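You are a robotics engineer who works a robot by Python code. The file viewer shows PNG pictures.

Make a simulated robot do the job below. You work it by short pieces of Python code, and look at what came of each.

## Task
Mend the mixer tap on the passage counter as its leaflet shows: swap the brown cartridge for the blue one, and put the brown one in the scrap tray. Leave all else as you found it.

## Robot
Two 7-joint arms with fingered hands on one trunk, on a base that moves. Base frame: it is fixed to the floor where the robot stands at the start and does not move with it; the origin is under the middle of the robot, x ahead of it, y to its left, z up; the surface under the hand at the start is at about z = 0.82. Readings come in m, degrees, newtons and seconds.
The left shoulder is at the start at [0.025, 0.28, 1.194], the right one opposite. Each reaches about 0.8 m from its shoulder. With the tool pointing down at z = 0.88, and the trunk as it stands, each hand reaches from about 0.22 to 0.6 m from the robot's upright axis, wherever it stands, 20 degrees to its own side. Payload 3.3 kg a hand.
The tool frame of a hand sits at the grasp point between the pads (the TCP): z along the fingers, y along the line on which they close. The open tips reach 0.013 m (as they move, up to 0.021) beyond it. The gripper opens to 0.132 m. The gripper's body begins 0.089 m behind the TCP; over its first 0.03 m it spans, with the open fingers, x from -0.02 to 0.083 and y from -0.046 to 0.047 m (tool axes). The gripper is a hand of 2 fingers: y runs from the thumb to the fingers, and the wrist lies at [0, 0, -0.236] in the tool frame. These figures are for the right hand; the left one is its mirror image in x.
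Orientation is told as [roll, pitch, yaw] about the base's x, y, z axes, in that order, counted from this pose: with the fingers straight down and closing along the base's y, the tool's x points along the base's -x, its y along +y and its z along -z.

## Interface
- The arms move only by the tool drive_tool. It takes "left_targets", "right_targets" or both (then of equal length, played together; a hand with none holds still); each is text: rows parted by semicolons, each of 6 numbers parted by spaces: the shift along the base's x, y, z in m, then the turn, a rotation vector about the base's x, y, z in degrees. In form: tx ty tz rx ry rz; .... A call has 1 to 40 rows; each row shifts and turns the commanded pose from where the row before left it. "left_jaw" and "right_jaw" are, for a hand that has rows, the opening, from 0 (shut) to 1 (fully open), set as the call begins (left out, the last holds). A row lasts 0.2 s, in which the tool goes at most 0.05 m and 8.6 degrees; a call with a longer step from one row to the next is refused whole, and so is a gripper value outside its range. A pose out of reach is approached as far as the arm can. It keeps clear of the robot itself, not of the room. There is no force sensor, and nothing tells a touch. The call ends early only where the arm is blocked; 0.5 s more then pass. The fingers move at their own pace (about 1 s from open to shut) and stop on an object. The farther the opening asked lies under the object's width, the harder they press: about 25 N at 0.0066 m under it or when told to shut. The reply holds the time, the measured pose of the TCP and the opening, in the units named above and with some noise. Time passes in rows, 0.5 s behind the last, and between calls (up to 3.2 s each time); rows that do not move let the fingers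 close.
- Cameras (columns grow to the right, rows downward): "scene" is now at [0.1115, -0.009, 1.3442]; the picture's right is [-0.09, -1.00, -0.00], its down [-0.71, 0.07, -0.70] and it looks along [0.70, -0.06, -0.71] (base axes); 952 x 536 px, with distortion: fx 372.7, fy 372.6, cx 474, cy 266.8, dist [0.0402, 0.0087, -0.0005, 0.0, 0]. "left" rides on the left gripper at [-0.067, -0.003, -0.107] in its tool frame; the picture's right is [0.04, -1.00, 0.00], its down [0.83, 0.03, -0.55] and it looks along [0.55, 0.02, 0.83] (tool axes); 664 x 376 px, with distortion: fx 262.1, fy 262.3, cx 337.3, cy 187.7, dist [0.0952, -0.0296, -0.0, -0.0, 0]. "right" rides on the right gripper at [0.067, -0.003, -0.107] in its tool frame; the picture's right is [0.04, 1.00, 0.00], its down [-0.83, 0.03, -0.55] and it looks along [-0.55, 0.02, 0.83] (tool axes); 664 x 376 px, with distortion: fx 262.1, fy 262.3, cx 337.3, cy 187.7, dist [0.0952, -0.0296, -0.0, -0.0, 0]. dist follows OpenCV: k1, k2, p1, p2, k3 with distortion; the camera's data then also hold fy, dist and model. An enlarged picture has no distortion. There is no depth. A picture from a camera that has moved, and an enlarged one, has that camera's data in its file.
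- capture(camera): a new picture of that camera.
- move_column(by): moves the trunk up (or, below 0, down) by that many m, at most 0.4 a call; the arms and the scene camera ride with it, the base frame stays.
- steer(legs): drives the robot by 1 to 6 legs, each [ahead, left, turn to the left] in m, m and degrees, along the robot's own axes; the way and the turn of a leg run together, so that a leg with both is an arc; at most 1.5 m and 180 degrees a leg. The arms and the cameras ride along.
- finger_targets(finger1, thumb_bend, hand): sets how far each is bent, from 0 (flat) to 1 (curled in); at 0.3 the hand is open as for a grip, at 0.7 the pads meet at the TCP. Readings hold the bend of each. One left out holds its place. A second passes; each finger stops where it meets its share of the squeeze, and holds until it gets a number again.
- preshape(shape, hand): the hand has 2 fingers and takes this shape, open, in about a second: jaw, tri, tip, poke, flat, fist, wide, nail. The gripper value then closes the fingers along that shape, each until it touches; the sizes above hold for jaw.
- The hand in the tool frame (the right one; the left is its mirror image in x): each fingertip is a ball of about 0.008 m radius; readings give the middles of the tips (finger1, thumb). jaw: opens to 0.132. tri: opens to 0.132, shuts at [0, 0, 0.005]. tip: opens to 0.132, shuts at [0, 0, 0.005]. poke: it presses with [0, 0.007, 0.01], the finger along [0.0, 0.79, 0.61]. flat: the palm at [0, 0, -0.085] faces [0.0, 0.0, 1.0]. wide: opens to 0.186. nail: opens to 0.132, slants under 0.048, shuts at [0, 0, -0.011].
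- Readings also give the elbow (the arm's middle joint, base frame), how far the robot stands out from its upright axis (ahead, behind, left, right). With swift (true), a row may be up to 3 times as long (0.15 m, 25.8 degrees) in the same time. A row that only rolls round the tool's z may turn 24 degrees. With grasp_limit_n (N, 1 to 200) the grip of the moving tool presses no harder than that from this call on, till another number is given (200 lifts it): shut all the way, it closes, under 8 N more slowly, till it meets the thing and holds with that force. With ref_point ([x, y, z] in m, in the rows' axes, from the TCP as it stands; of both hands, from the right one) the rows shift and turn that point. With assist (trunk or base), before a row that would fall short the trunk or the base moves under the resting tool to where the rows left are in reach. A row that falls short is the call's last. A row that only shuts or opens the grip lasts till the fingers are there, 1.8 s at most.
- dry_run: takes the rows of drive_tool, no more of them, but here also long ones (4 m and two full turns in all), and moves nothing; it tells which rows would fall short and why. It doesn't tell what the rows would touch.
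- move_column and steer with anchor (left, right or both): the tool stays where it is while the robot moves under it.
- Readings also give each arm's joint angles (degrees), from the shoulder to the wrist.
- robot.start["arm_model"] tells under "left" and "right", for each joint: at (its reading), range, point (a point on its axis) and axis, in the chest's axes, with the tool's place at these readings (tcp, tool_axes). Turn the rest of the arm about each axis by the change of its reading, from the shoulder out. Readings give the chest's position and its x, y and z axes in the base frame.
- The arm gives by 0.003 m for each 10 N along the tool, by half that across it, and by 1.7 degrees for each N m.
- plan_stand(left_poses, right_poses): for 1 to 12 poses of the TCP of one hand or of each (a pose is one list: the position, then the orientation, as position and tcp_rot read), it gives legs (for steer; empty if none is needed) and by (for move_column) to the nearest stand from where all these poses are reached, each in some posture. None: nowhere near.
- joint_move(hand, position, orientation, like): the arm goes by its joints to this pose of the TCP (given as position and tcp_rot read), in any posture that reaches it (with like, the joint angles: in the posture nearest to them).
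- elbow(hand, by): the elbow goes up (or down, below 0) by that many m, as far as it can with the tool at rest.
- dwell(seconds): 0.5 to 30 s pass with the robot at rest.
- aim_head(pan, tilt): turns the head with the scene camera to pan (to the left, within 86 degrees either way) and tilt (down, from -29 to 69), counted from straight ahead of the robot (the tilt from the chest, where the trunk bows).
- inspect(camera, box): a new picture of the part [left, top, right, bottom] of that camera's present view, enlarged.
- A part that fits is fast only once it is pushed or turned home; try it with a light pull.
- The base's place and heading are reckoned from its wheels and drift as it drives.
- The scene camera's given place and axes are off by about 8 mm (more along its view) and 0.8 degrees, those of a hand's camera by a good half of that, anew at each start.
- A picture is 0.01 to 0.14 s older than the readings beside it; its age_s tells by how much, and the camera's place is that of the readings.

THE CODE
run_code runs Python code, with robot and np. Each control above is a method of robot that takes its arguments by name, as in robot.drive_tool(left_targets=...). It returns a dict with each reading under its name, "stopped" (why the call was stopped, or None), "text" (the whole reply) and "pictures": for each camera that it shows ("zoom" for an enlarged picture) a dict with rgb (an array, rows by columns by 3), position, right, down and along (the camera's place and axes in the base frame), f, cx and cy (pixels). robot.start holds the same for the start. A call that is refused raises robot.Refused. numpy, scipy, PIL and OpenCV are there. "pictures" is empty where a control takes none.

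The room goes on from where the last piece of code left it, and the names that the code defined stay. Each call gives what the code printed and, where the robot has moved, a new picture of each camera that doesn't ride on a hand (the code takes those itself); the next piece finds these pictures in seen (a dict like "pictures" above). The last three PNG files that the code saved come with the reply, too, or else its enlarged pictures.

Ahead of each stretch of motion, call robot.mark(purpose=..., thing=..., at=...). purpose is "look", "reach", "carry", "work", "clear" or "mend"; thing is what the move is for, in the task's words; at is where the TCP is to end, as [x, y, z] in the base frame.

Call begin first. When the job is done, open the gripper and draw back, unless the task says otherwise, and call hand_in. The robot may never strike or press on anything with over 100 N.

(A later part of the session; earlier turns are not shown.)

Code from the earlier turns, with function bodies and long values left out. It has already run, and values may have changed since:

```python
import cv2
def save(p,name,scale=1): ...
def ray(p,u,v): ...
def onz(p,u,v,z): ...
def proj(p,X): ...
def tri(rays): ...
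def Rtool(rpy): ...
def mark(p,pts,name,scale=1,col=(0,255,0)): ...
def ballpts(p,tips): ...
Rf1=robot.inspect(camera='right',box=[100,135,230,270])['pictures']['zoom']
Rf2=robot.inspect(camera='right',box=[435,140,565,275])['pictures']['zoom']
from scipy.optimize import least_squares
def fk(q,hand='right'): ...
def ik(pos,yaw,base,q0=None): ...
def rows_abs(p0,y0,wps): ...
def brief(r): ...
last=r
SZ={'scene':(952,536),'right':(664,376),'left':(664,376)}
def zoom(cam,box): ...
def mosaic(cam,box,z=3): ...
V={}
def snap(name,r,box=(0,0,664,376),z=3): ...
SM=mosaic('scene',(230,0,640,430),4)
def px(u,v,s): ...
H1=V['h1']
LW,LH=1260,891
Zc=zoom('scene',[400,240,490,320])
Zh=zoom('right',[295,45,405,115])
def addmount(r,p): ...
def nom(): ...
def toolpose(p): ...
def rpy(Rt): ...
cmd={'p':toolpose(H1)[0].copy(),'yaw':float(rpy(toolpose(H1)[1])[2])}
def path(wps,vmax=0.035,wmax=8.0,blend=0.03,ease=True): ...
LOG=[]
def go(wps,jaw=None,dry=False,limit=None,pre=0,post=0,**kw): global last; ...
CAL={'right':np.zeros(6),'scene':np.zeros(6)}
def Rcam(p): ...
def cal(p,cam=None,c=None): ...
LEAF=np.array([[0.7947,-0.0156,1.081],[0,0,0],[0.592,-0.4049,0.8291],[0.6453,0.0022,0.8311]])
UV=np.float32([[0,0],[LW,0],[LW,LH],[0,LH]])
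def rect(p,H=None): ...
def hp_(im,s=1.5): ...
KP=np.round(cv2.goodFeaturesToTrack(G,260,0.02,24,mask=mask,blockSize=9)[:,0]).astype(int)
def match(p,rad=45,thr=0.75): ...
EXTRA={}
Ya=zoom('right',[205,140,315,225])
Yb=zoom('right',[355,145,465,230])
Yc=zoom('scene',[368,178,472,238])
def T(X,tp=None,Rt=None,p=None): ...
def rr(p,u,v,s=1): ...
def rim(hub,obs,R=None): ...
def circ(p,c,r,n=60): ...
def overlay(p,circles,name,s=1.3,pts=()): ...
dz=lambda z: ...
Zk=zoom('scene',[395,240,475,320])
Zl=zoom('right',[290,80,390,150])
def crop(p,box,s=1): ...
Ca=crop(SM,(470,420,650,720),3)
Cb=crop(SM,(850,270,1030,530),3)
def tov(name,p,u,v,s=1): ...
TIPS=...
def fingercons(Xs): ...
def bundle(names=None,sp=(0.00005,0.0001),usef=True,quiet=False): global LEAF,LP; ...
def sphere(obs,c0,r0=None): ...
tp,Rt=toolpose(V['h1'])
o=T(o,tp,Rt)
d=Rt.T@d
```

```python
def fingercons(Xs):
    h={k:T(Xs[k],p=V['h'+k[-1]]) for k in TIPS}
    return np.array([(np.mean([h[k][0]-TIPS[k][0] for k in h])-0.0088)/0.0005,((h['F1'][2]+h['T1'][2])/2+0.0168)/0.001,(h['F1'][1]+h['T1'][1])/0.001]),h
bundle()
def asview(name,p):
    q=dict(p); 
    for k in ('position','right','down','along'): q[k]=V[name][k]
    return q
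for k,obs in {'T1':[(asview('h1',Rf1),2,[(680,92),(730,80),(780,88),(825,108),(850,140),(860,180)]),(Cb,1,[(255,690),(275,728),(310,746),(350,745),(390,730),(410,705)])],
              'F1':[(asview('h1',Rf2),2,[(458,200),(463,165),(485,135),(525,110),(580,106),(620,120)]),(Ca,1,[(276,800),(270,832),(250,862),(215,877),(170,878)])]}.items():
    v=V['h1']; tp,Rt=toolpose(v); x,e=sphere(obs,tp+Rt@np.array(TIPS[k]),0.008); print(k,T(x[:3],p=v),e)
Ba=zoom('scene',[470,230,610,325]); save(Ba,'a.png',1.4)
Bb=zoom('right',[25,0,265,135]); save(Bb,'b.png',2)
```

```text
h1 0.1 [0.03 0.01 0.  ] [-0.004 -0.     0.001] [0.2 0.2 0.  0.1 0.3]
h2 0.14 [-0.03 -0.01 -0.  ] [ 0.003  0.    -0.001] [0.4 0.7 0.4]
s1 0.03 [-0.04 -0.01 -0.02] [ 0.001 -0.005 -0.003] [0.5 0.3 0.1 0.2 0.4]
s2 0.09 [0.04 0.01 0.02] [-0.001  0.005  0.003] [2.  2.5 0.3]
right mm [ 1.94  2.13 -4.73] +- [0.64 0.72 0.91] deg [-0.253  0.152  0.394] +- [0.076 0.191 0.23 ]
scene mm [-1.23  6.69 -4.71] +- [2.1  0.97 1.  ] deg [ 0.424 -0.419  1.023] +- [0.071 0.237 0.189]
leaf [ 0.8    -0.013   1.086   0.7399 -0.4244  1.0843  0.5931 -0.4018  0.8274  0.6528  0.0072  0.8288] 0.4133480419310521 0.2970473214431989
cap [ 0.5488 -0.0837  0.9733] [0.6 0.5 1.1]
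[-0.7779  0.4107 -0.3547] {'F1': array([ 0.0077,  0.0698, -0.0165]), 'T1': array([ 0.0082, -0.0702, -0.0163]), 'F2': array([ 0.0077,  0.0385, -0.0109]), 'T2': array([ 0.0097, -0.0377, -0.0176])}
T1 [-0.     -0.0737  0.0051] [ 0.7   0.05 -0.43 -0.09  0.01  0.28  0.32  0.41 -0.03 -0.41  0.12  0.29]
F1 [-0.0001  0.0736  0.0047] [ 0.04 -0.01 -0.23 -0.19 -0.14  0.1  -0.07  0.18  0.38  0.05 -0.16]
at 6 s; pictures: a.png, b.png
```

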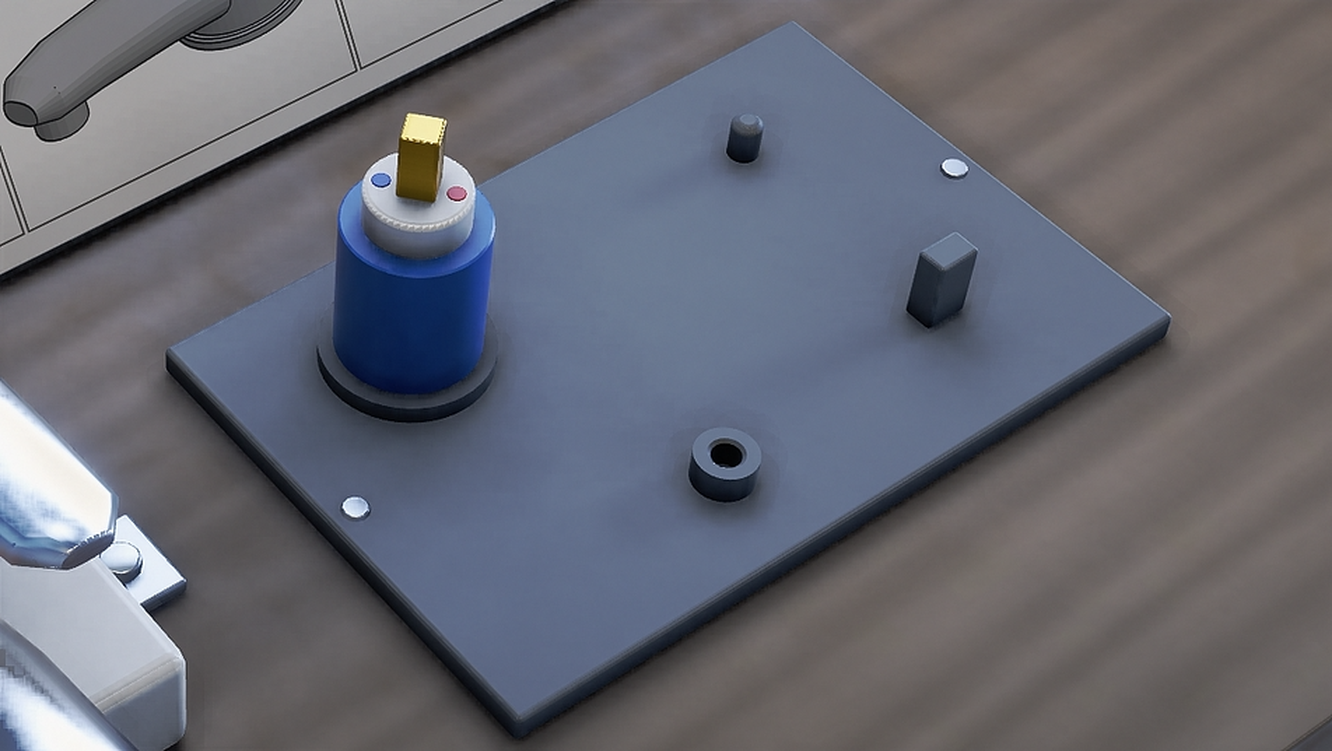

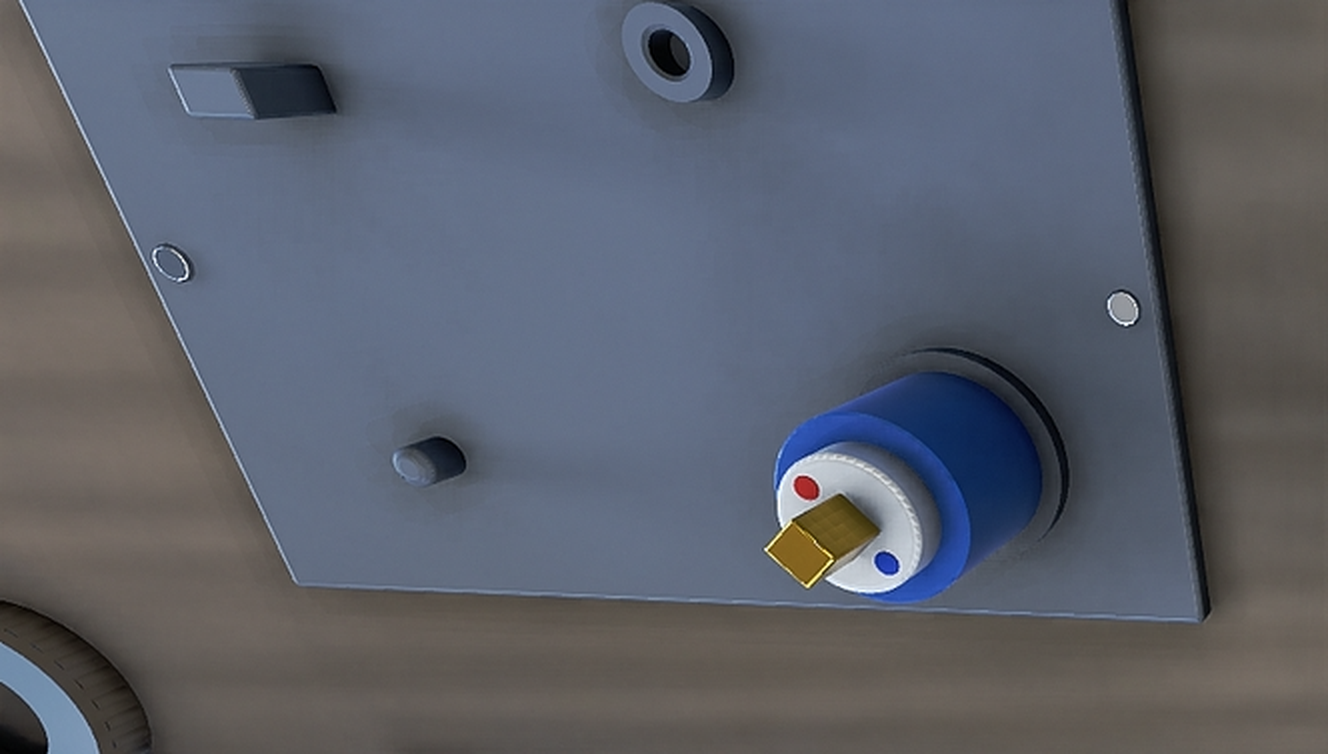

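```python
for n,a,b in [('scrL',(355,507),(1123,308)),('scrR',(954,168),(171,262)),('ring',(725,452),(664,51)),('sq',(949,249),(211,90)),('peg',(747,121),(408,464)),('stem',(424,127),(799,552)),('red',(457,193),(806,488)),('blue',(380,180),(887,563)),('cFL',(168,349),(1200,620)),('cFR',(793,21),(298,583))]:
    EXTRA[n]={'s2':tov('s2',Ba,*a,1.4),'h2':tov('h2',Bb,*b,2)}
bundle()
zb=(LP['cFL'][2]+LP['cFR'][2])/2
for uv in [(518,722),(1169,316),(518,738)]: print(onz(cal(Ba),*px(*uv,1.4),zb))
for uv in [(169,66),(236,66),(253,117),(189,114)]: print('sq',onz(cal(Bb),*px(*uv,2),LP['sq'][2]))
for uv in [(765,549),(795,520),(834,557),(809,587)]: print('stem',onz(cal(Bb),*px(*uv,2),LP['stem'][2]))
c=(LP['red']+LP['blue'])/2; d=LP['red']-LP['blue']; print(c,np.degrees(np.arctan2(d[1],d[0])))
overlay(Ba,[(c+[0,0,-0.001],0.0125),(c+[0,0,-0.0115],0.0125),(c+[0,0,-0.0115],0.0175),(np.r_[c[:2],zb+0.005],0.0175),(np.r_[c[:2],zb],0.0215),(LP['ring'],0.0075),(LP['ring'],0.003)],'a.png',1.4)
```

```text
h1 0.11 [0.03 0.01 0.  ] [-0.004 -0.     0.002] [0.2 0.2 0.  0.2 0.3]
h2 0.13 [-0.03 -0.01 -0.  ] [ 0.004  0.    -0.002] [0.4 0.7 0.3 0.1 0.  0.4 0.5 0.2 0.5 0.3 0.1 0.2 0.4]
s1 0.04 [-0.04 -0.01 -0.02] [ 0.001 -0.005 -0.004] [0.5 0.4 0.1 0.4 0.3]
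s2 0.09 [0.04 0.01 0.02] [-0.001  0.005  0.004] [1.9 2.4 0.3 0.1 0.  0.6 0.9 0.3 0.8 0.4 0.1 0.2 0.6]
right mm [ 2.01  2.17 -4.82] +- [0.64 0.73 0.91] deg [-0.252  0.128  0.41 ] +- [0.076 0.191 0.231]
scene mm [-1.5   6.89 -4.83] +- [2.09 0.96 1.  ] deg [ 0.443 -0.391  1.046] +- [0.07  0.237 0.189]
leaf [ 0.8001 -0.0131  1.0861  0.7397 -0.4246  1.0845  0.593  -0.4019  0.8274  0.6529  0.0072  0.8288] 0.41344257258066663 0.2970980192715913
cap [ 0.5488 -0.0837  0.9732] [0.6 0.5 1.1]
scrL [ 0.5132 -0.1959  0.8304] [1.  0.7 1.2]
scrR [ 0.4876 -0.3788  0.83  ] [1.8 1.  1.3]
ring [ 0.4637 -0.2618  0.8385] [1.3 0.8 1.2]
sq [ 0.4623 -0.3366  0.8501] [1.6 1.  1.3]
peg [ 0.5264 -0.3447  0.8417] [1.7 1.  1.3]
stem [ 0.537  -0.2369  0.9028] [1.1 0.8 1.3]
red [ 0.5305 -0.2422  0.8841] [1.2 0.8 1.3]
blue [ 0.5447 -0.2329  0.8843] [1.1 0.8 1.3]
cFL [ 0.5771 -0.1987  0.829 ] [1.1 0.8 1.4]
cFR [ 0.5503 -0.3947  0.8277] [1.9 1.2 1.5]
[-0.8898  0.4124 -0.346 ] {'F1': array([ 0.0077,  0.0699, -0.0165]), 'T1': array([ 0.0082, -0.0703, -0.0163]), 'F2': array([ 0.0076,  0.0385, -0.0109]), 'T2': array([ 0.0096, -0.0377, -0.0175])}
[ 0.4507 -0.1809  0.8284]
[ 0.424  -0.3765  0.8284]
[ 0.448  -0.1779  0.8284]
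sq [ 0.4583 -0.3413  0.8501]
sq [ 0.4594 -0.3298  0.8501]
sq [ 0.4668 -0.3316  0.8501]
sq [ 0.4653 -0.3424  0.8501]
stem [ 0.536  -0.2423  0.9028]
stem [ 0.5318 -0.2352  0.9028]
stem [ 0.5384 -0.2312  0.9028]
stem [ 0.5429 -0.2376  0.9028]
[ 0.5376 -0.2375  0.8842] -146.69815750358697
at 6 s; pictures: a.png
```

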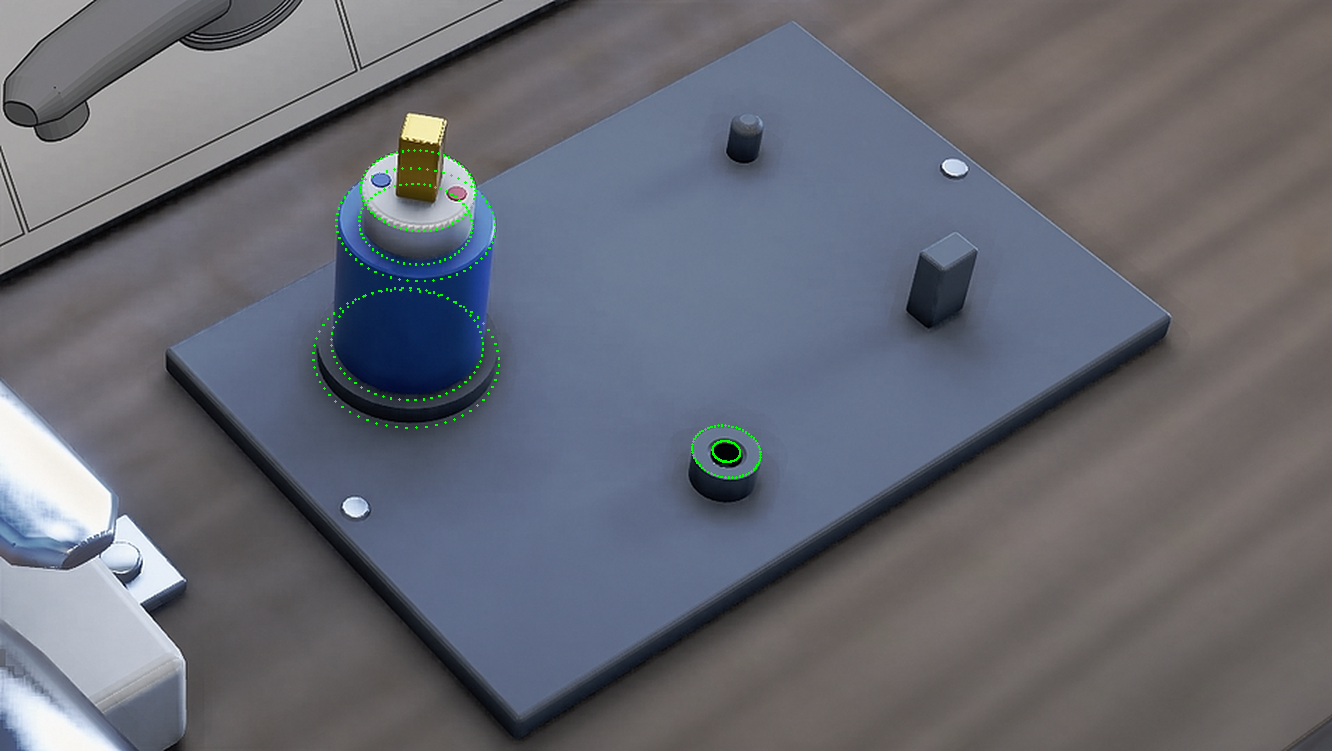

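```python
def go(wps,jaw=None,dry=False,limit=None,pre=0,post=0,tilt=(0,0),**kw):
    global last
    D,end=path(wps,**kw); n=len(D)
    D=np.c_[D[:,:3],np.full(n,tilt[0]/n),np.full(n,tilt[1]/n),D[:,3]]
    D=np.r_[np.zeros((pre,6)),D,np.zeros((post,6))]
    txt='; '.join('%.6f %.6f %.6f %.4f %.4f %.4f'%tuple(d) for d in D)
    if dry: return robot.dry_run(right_targets=txt)['text']
    a={'right_targets':txt}
    if jaw is not None: a['right_jaw']=float(jaw)
    if limit is not None: a['grasp_limit_n']=limit
    r=robot.drive_tool(**a); last=r
    cmd['p']=end[:3].copy(); cmd['yaw']=float(end[3])
    return after(r,len(D))
def after(r,n=0):
    global last
    last=r; end=np.r_[cmd['p'],cmd['yaw']]
    p=robot.capture(camera='right')['pictures']['right']
    r['hp']=p; addmount(r,p); tp,Rt=toolpose(p); r['tp']=tp; r['Rt']=Rt
    LOG.append((r['time'],end,tp,rpy(Rt),r['right_width'],r['right_fingertips'],r['right_joint angles']))
    print('t',r['time'],'rows',n,'stopped',r['stopped'],'| cmd',end,'| tool',tp,np.round(rpy(Rt),2),'err mm',np.round((tp-end[:3])*1000,1),'| w',r['right_width'],r['right_bend'],r['right_fingertips'],'| q',r['right_joint angles'])
    if 'short' in r['text'] or 'block' in r['text']: print(r['text'])
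    return r
def ydir(yaw): a=np.radians(yaw); return np.array([-np.sin(a),np.cos(a),0])
def xdir(yaw): a=np.radians(yaw); return np.array([np.cos(a),np.sin(a),0])
def look(X,sz=(104,59),hz=(130,74),names=('a.png','b.png'),s=(1.3,1.8)):
    S=robot.capture(camera='scene')['pictures']['scene']; Hh=robot.capture(camera='right')['pictures']['right']
    out=[]
    for cam,p,z,nm,sc in (('scene',S,sz,names[0],s[0]),('right',Hh,hz,names[1],s[1])):
        u,v=proj(cal(p,cam),X); W,H=SZ[cam]
        u=np.clip(u,z[0]/2,W-z[0]/2); v=np.clip(v,z[1]/2,H-z[1]/2)
        q=zoom(cam,[u-z[0]/2,v-z[1]/2,u+z[0]/2,v+z[1]/2]); q['cam']=cam; save(q,nm,sc); out.append(q)
    return out
cmd['p']=toolpose(V['h2'])[0].copy(); cmd['yaw']=float(rpy(toolpose(V['h2'])[1])[2])
YAW=-7.6; AX=LP['cap'].copy()
g=AX+0.003*ydir(YAW)
r=go([(g[0],g[1],1.0,YAW),(g[0],g[1],0.9795,YAW)],vmax=0.02,tilt=(-0.2,0))
A,B=look(AX)
```

```text
t 7.3 rows 5 stopped None | cmd [ 0.5492 -0.0807  0.9795 -7.6   ] | tool [ 0.5503 -0.0783  0.981 ] [-0.17 -0.17 -7.31] err mm [1.2 2.4 1.5] | w 0.04 [0.58, 0.58] [[-0.0003, 0.0276, 0.005], [0.0, -0.028, 0.0047]] | q [128.7, 26.0, -125.3, 105.2, -65.0, 27.1, 82.1]
at 7 s; pictures: scene, a.png, b.png
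```

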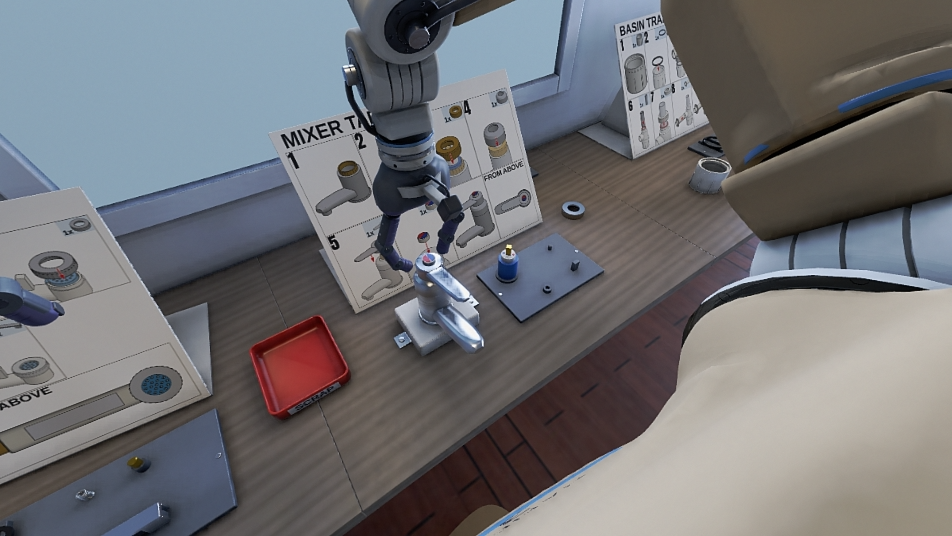

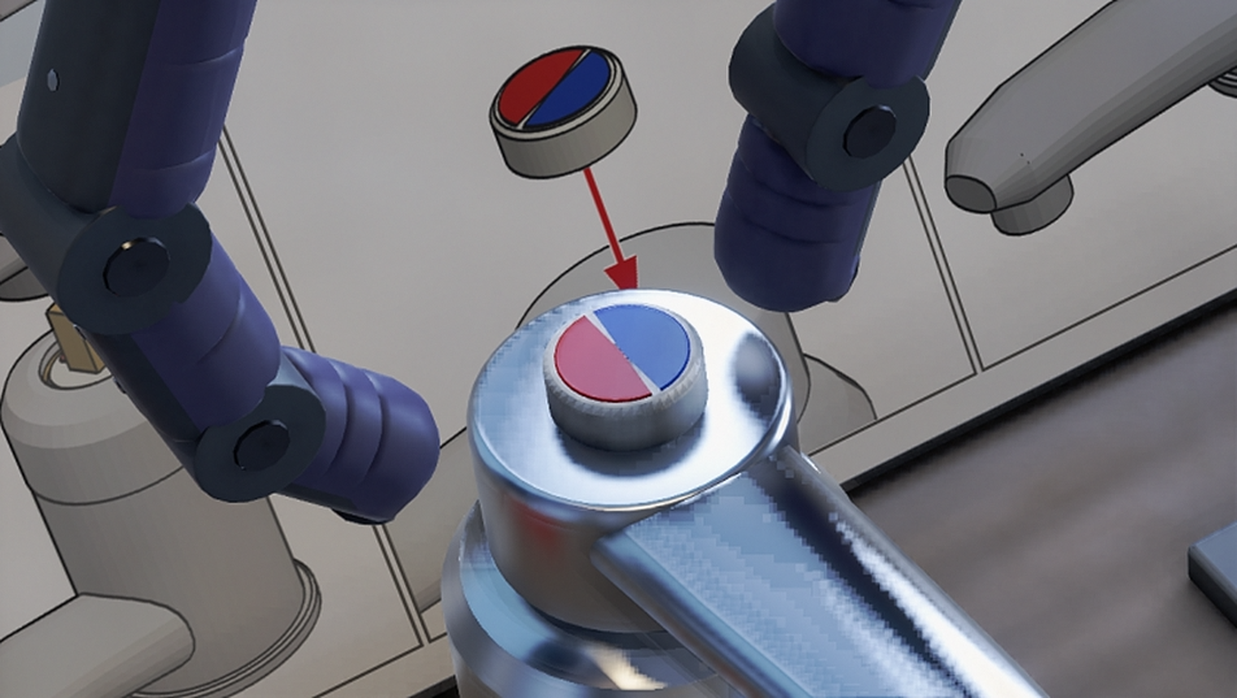

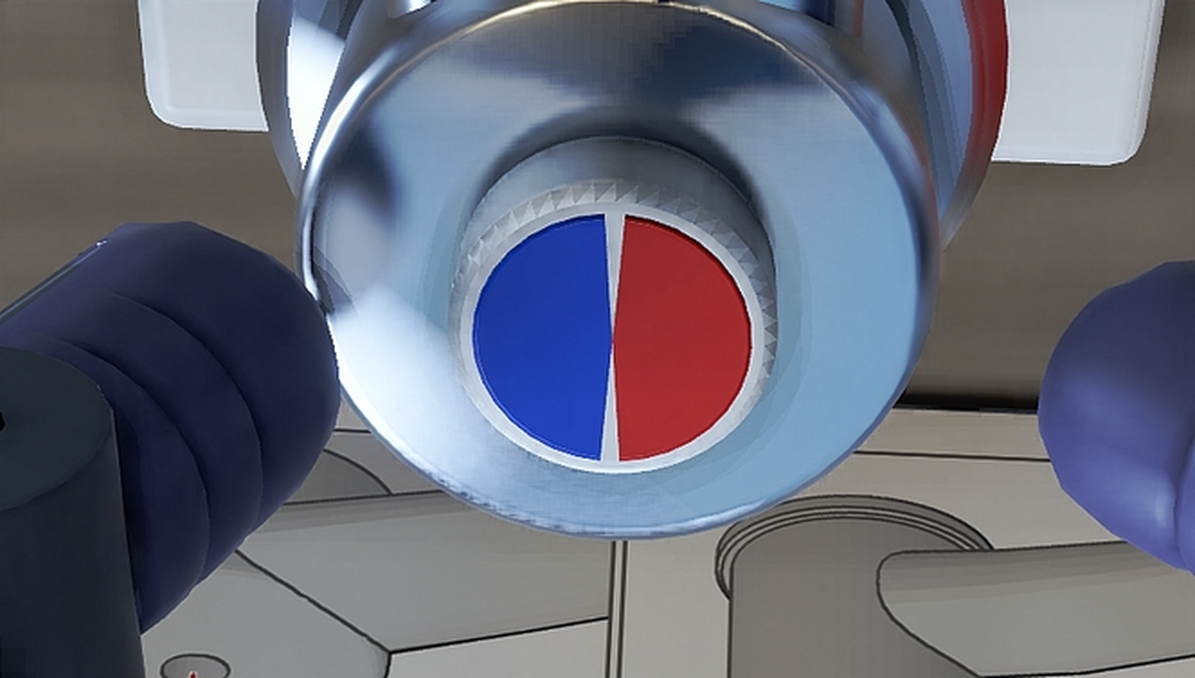

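```python
m=snap('h3',last); m['ob']=match(m)
s3=mosaic('scene',(260,60,560,320),4); V['s3']=s3; s3['ob']=match(s3)
EXTRA['cap'].update({'h3':tov('h3',B,612,338,1.8),'s3':tov('s3',A,622,352,1.3)})
EXTRA['T3']={'s3':tov('s3',A,870,131,1.3)}
bundle(sp=(0.0002,0.0003))
print(T(LP['cap'],p=m)); save(m,'a.png',0.7)
```

```text
matches 74 rms px 0.09
matches 118 rms px 0.08
h1 0.09 [0.24 0.04 0.11] [-0.063 -0.001 -0.011] [0.1 0.2 0.  0.1 0.5]
h2 0.09 [ 0.14  0.15 -0.15] [ 0.006  0.016 -0.025] [0.4 0.6 0.4 0.  0.1 0.5 0.4 0.2 0.4 0.2 0.  0.1 0.4]
s1 0.03 [-0.11 -0.07 -0.09] [-0.004 -0.004 -0.01 ] [0.4 0.4 0.  0.3 0.2]
s2 0.09 [0.02 0.09 0.02] [0.006 0.    0.006] [1.9 1.9 0.3 0.  0.1 0.8 0.7 0.4 0.6 0.3 0.  0.1 0.6]
h3 0.14 [-0.62 -0.19  0.02] [ 0.034 -0.013  0.073] [0.9]
s3 0.09 [ 0.08 -0.01  0.07] [-0.002  0.003  0.005] [0.4]
right mm [ 1.34  1.85 -4.88] +- [0.65 0.73 0.92] deg [-0.128  0.368  0.321] +- [0.111 0.225 0.268]
scene mm [ 0.54  6.08 -4.96] +- [2.23 1.17 1.25] deg [ 0.291 -0.591  0.921] +- [0.126 0.256 0.23 ]
leaf [ 0.7994 -0.0119  1.0857  0.7406 -0.4237  1.0832  0.5934 -0.401   0.8263  0.6518  0.0084  0.8287] 0.4134603160688359 0.2971241519487666
cap [ 0.5481 -0.0833  0.973 ] [0.6 0.7 1.1]
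scrL [ 0.5128 -0.1953  0.8301] [1.1 1.  1.4]
scrR [ 0.4879 -0.3781  0.8293] [1.9 1.3 1.6]
ring [ 0.4635 -0.2614  0.8381] [1.3 1.1 1.5]
sq [ 0.4625 -0.3361  0.8495] [1.7 1.2 1.5]
peg [ 0.5266 -0.3439  0.841 ] [1.7 1.2 1.6]
stem [ 0.5369 -0.2365  0.9022] [1.1 1.  1.4]
red [ 0.5304 -0.2417  0.8835] [1.2 1.  1.4]
blue [ 0.5445 -0.2323  0.8838] [1.2 1.  1.4]
cFL [ 0.5767 -0.1978  0.8286] [1.1 1.1 1.5]
cFR [ 0.5506 -0.3937  0.8269] [2.  1.4 1.8]
[-0.4371  0.4938 -0.237 ] {'F1': array([ 0.0083,  0.0699, -0.0166]), 'T1': array([ 0.0082, -0.0702, -0.0161]), 'F2': array([ 0.0081,  0.0387, -0.0107]), 'T2': array([ 0.0095, -0.0379, -0.0169])}
[ 0.0016 -0.0052  0.008 ]
at 7 s; pictures: a.png
```

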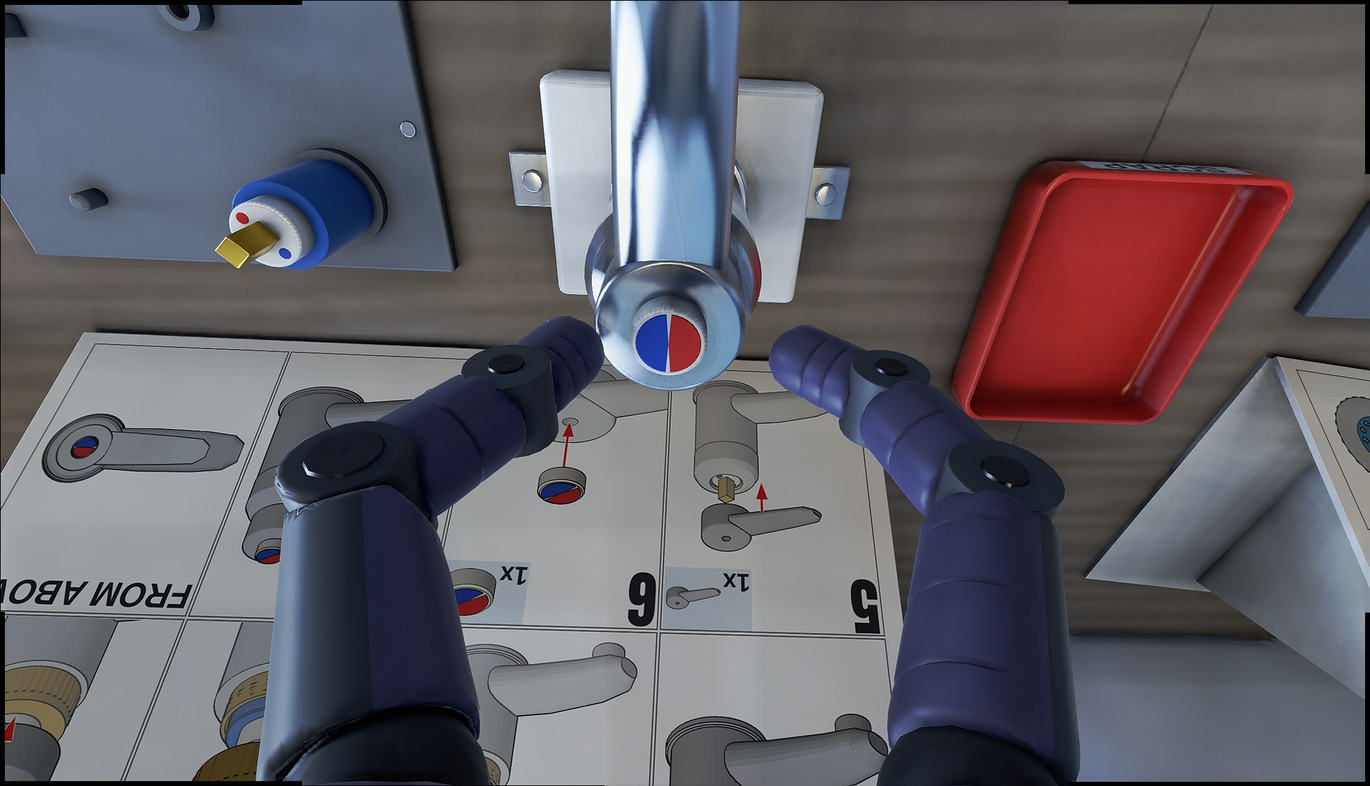

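```python
AX=LP['cap'].copy()
def fix(target,yaw=None,gain=1.0):
    """waypoint that should bring the measured tool to target"""
    e=np.array(target)-last['tp']; y=cmd['yaw'] if yaw is None else cmd['yaw']+(yaw-rpy(last['Rt'])[2])
    return (*(cmd['p']+gain*e),y)
r=go([fix([AX[0],AX[1],0.9785])],jaw=0.23,post=2)
A,B=look(AX)
X,e=tri([rr(A,622,352,1.3)]+[rr(Zl,580,444,1.8)]); print(T(AX,p=B))
```

```text
t 8.4 rows 3 stopped None | cmd [ 0.5469 -0.0857  0.977  -7.6   ] | tool [ 0.5467 -0.084   0.9783] [-0.08 -0.2  -7.35] err mm [-0.3  1.7  1.3] | w 0.0286 [0.63, 0.61] [[0.0003, 0.0196, 0.0037], [0.0002, -0.0225, 0.0052]] | q [128.8, 27.2, -125.5, 106.3, -65.0, 26.3, 81.8]
[-0.0013  0.0009  0.0053]
at 8 s; pictures: scene, a.png, b.png
```

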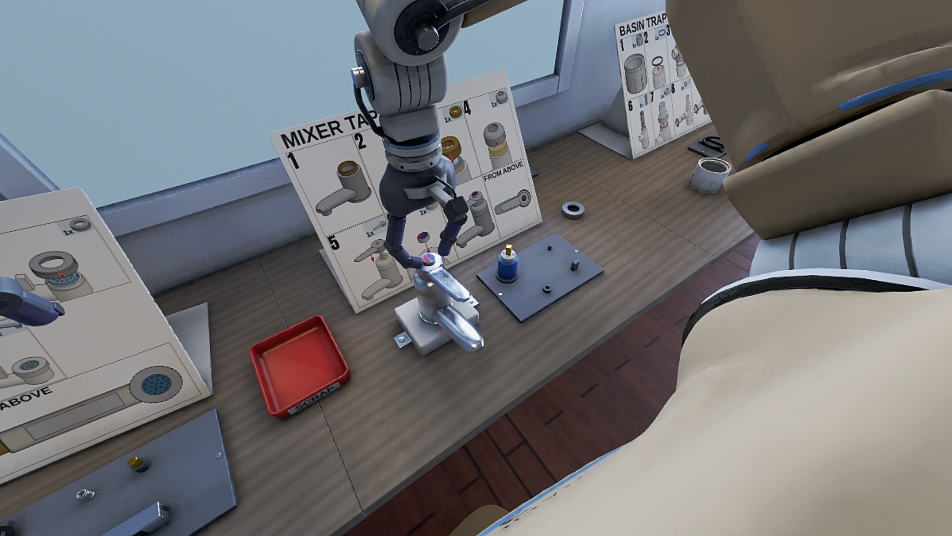

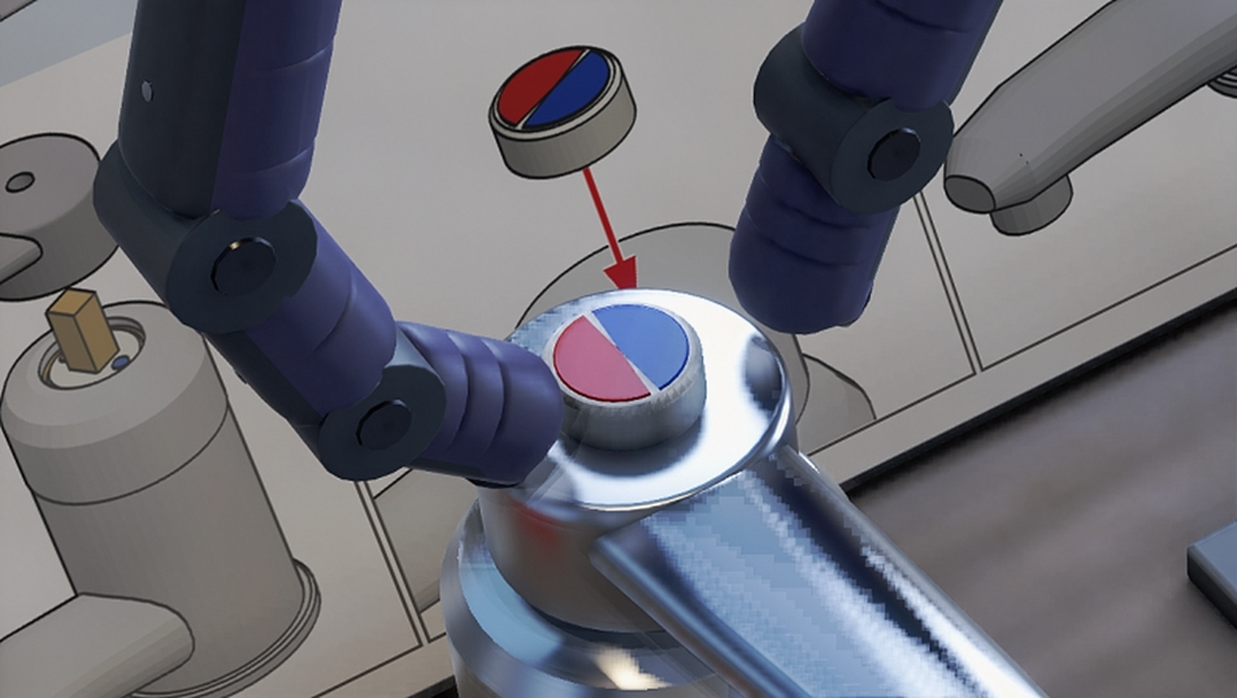

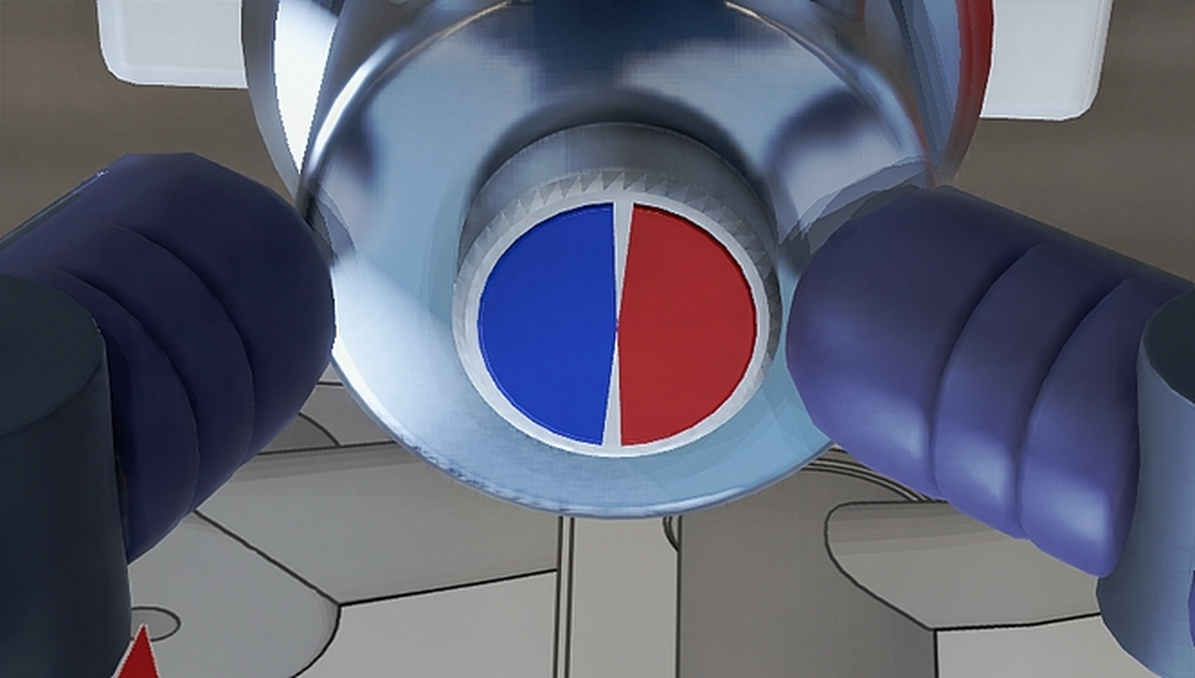

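```python
r=go([fix([AX[0],AX[1],0.9778])],jaw=0.0,limit=15,post=5)
A,B=look(AX)
print(T(AX,p=B))
```

```text
t 9.7 rows 6 stopped None | cmd [ 0.5483 -0.085   0.9765 -7.6   ] | tool [ 0.5489 -0.0837  0.9784] [ 0.03 -0.11 -7.44] err mm [0.6 1.3 1.8] | w 0.017 [0.67, 0.65] [[-0.0001, 0.0146, 0.0039], [-0.0001, -0.0165, 0.0034]] | q [128.6, 26.9, -125.5, 105.7, -64.9, 26.6, 81.6]
[0.0009 0.0002 0.0054]
at 10 s; pictures: scene, a.png, b.png
```

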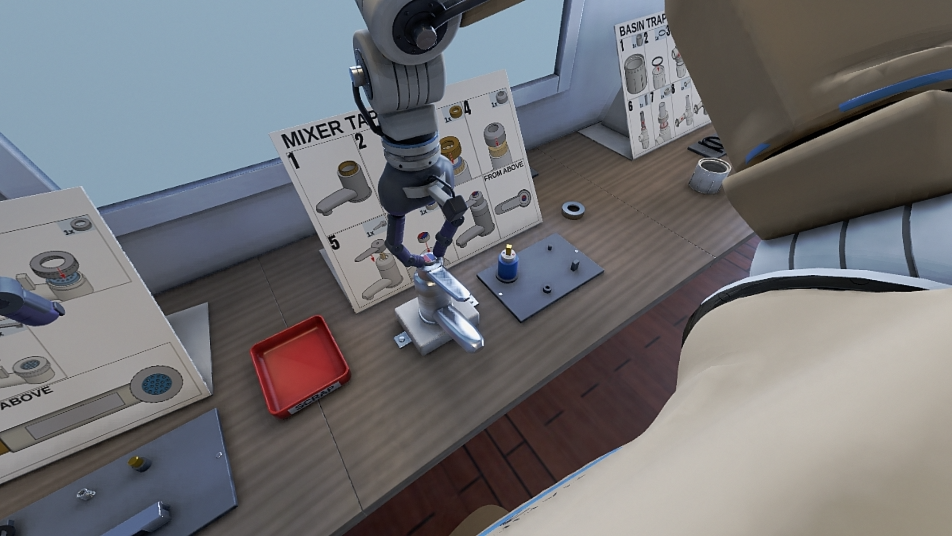

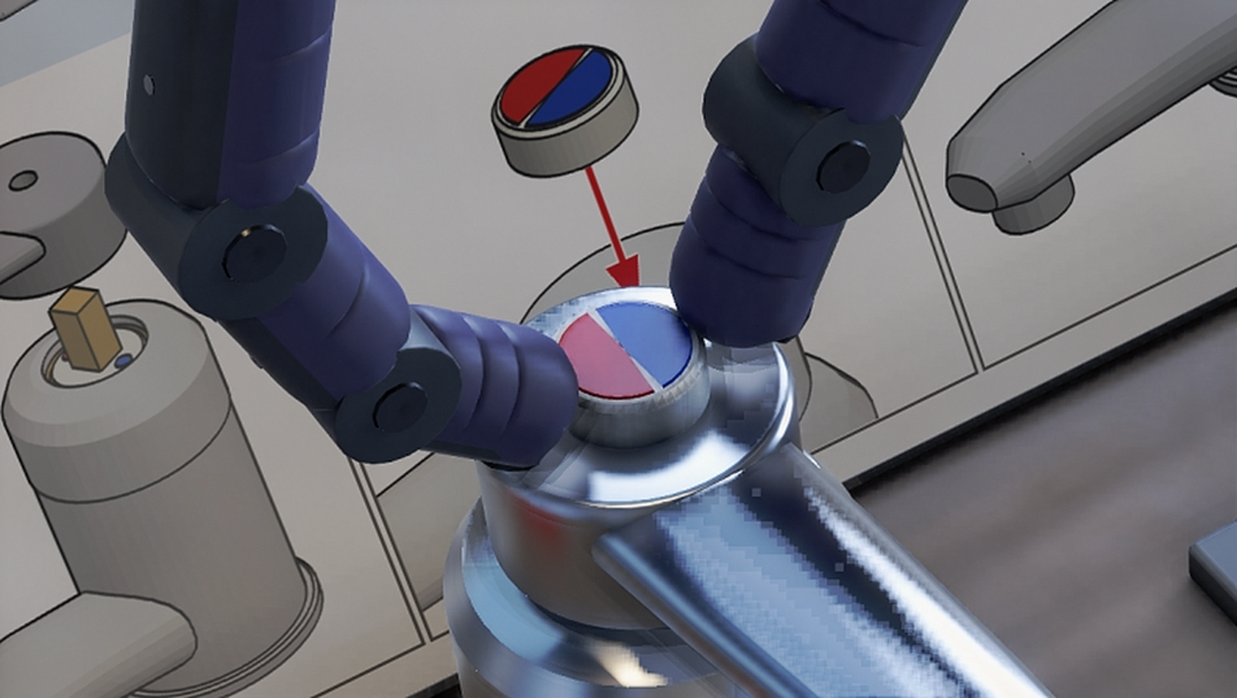

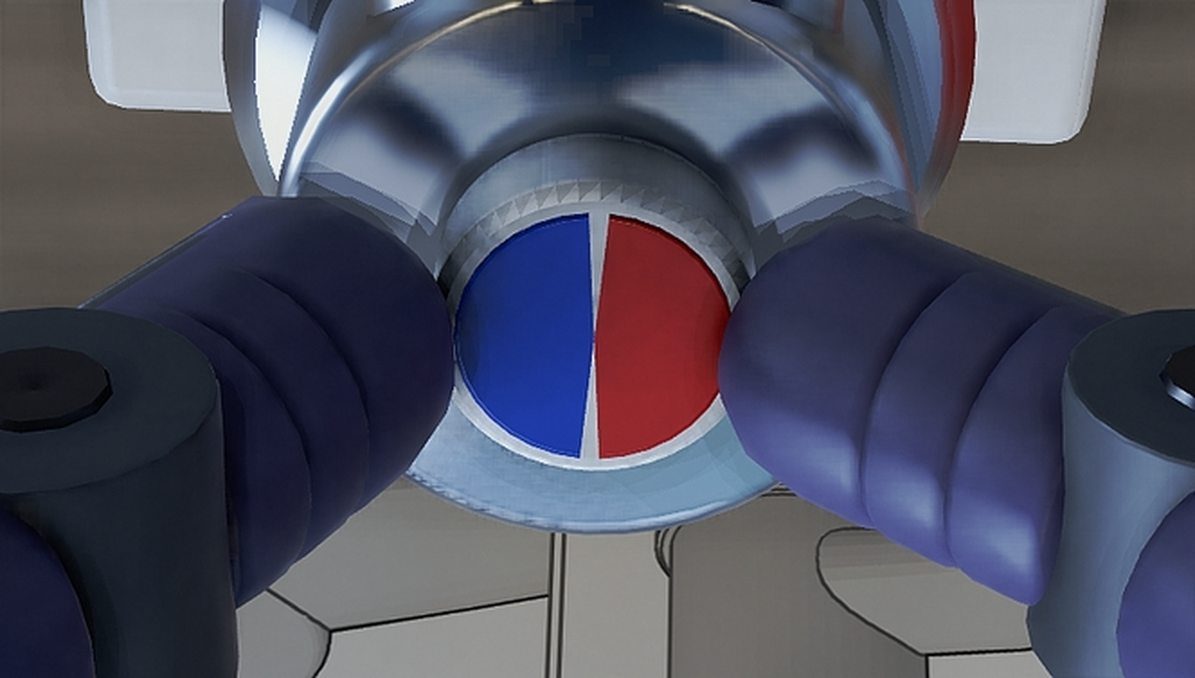

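```python
tp,Rt=toolpose(B)
def onplane(p,uv,s,x=0.0):
    o,d=rr(p,*uv,s); o_=T(o,tp,Rt); d_=Rt.T@d; X=o_+d_*(x-o_[0])/d_[0]; return X,tp+Rt@X
for x in (0,0.003,0.005): print('nail',onplane(A,(527,470),1.3,x))
for k,obs in {'T':[(B,1.8,[(320,197),(370,215),(415,255),(445,300),(454,345),(450,395)]),(A,1.3,[(670,270),(675,305),(700,335),(740,347),(785,338)])],
              'F':[(B,1.8,[(855,214),(810,228),(760,270),(727,320),(719,370),(724,415),(745,455)]),(A,1.3,[(548,338),(570,365),(578,398),(570,428),(545,452)])]}.items():
    x,e=sphere(obs,tp+Rt@np.array([0,0.016*(1 if k=='F' else -1),0.004]),0.008); print(k,x[:3],T(x[:3],tp,Rt),e)
Z=zoom('scene',[405,246,455,274]); Z['cam']='scene'
overlay(Z,[(AX+[0,0,-0.0003],0.0085),(AX+[0,0,-0.0013],0.0093),(AX+[0,0,-0.0083],0.0093),(AX+[0,0,-0.0083],0.0175)],'a.png',1.4)
overlay(B,[(AX+[0,0,-0.0003],0.0085),(AX+[0,0,-0.0013],0.0093),(AX+[0,0,-0.0083],0.0093),(AX+[0,0,-0.0083],0.0175)],'b.png',1.8)
```

```text
nail (array([0.    , 0.0141, 0.0176]), array([ 0.5508, -0.0696,  0.9608]))
nail (array([0.003 , 0.0154, 0.0142]), array([ 0.5479, -0.068 ,  0.9642]))
nail (array([0.005 , 0.0162, 0.0119]), array([ 0.5461, -0.067 ,  0.9665]))
T [ 0.5452 -0.0989  0.9762] [ 0.0017 -0.0156  0.0022] [ 0.12 -0.06 -0.25 -0.02  0.06  0.28  0.2   0.06 -0.13 -0.22  0.58]
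F [ 0.5502 -0.0686  0.9748] [0.0007 0.0151 0.0036] [ 0.37  0.14 -0.23 -0.07 -0.03  0.17  0.22 -0.02 -0.14 -0.    0.05 -0.16]
at 10 s; pictures: a.png, b.png
```

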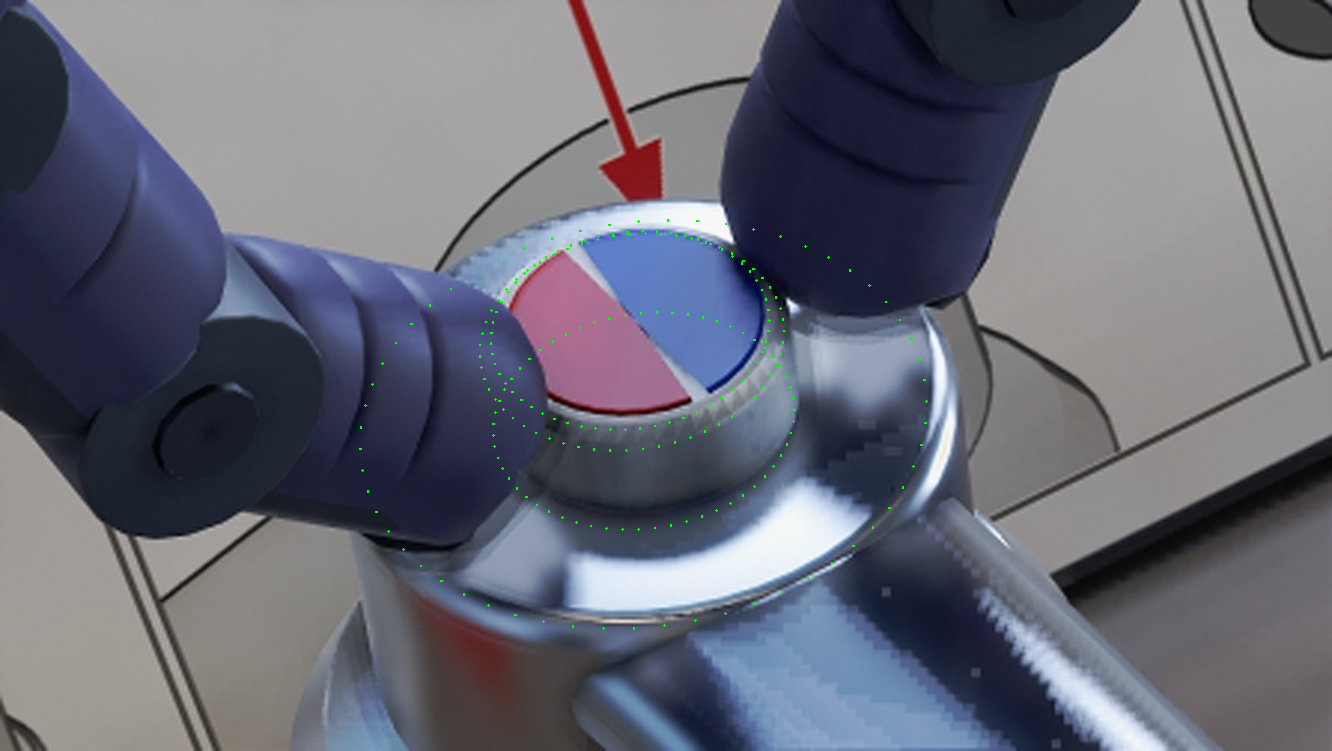

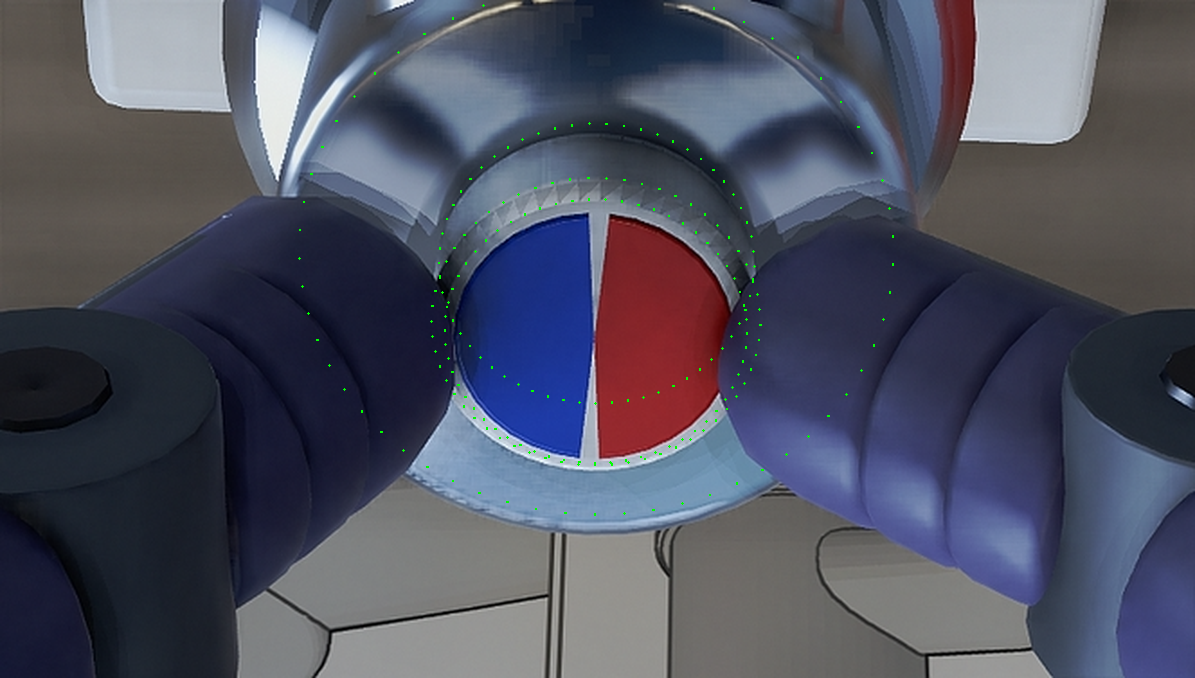

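```python
p=cmd['p'].copy()
r=go([(p[0]-0.0005,p[1],p[2]-0.0026,YAW)],jaw=0.175,pre=2,post=1)
r=go([(*cmd['p'],YAW)],jaw=0.0,limit=15,post=5)
A,B=look(AX,sz=(70,40))
print(T(AX,p=B))
```

```text
t 11.4 rows 4 stopped None | cmd [ 0.5478 -0.085   0.9739 -7.6   ] | tool [ 0.5488 -0.0831  0.9764] [-0.03 -0.35 -7.4 ] err mm [0.9 1.9 2.4] | w 0.0232 [0.66, 0.63] [[0.0001, 0.0161, 0.0041], [-0.0002, -0.0184, 0.0036]] | q [128.5, 26.9, -125.6, 105.7, -64.9, 26.3, 81.6]
t 12.8 rows 6 stopped None | cmd [ 0.5478 -0.085   0.9739 -7.6   ] | tool [ 0.5491 -0.0845  0.979 ] [-0.34 -0.34 -7.42] err mm [1.3 0.5 5.1] | w 0.0179 [0.66, 0.65] [[0.0007, 0.0148, 0.0037], [0.0, -0.0151, 0.003]] | q [128.5, 26.7, -125.6, 105.6, -65.1, 26.4, 81.6]
[0.0012 0.001  0.006 ]
at 13 s; pictures: scene, a.png, b.png
```

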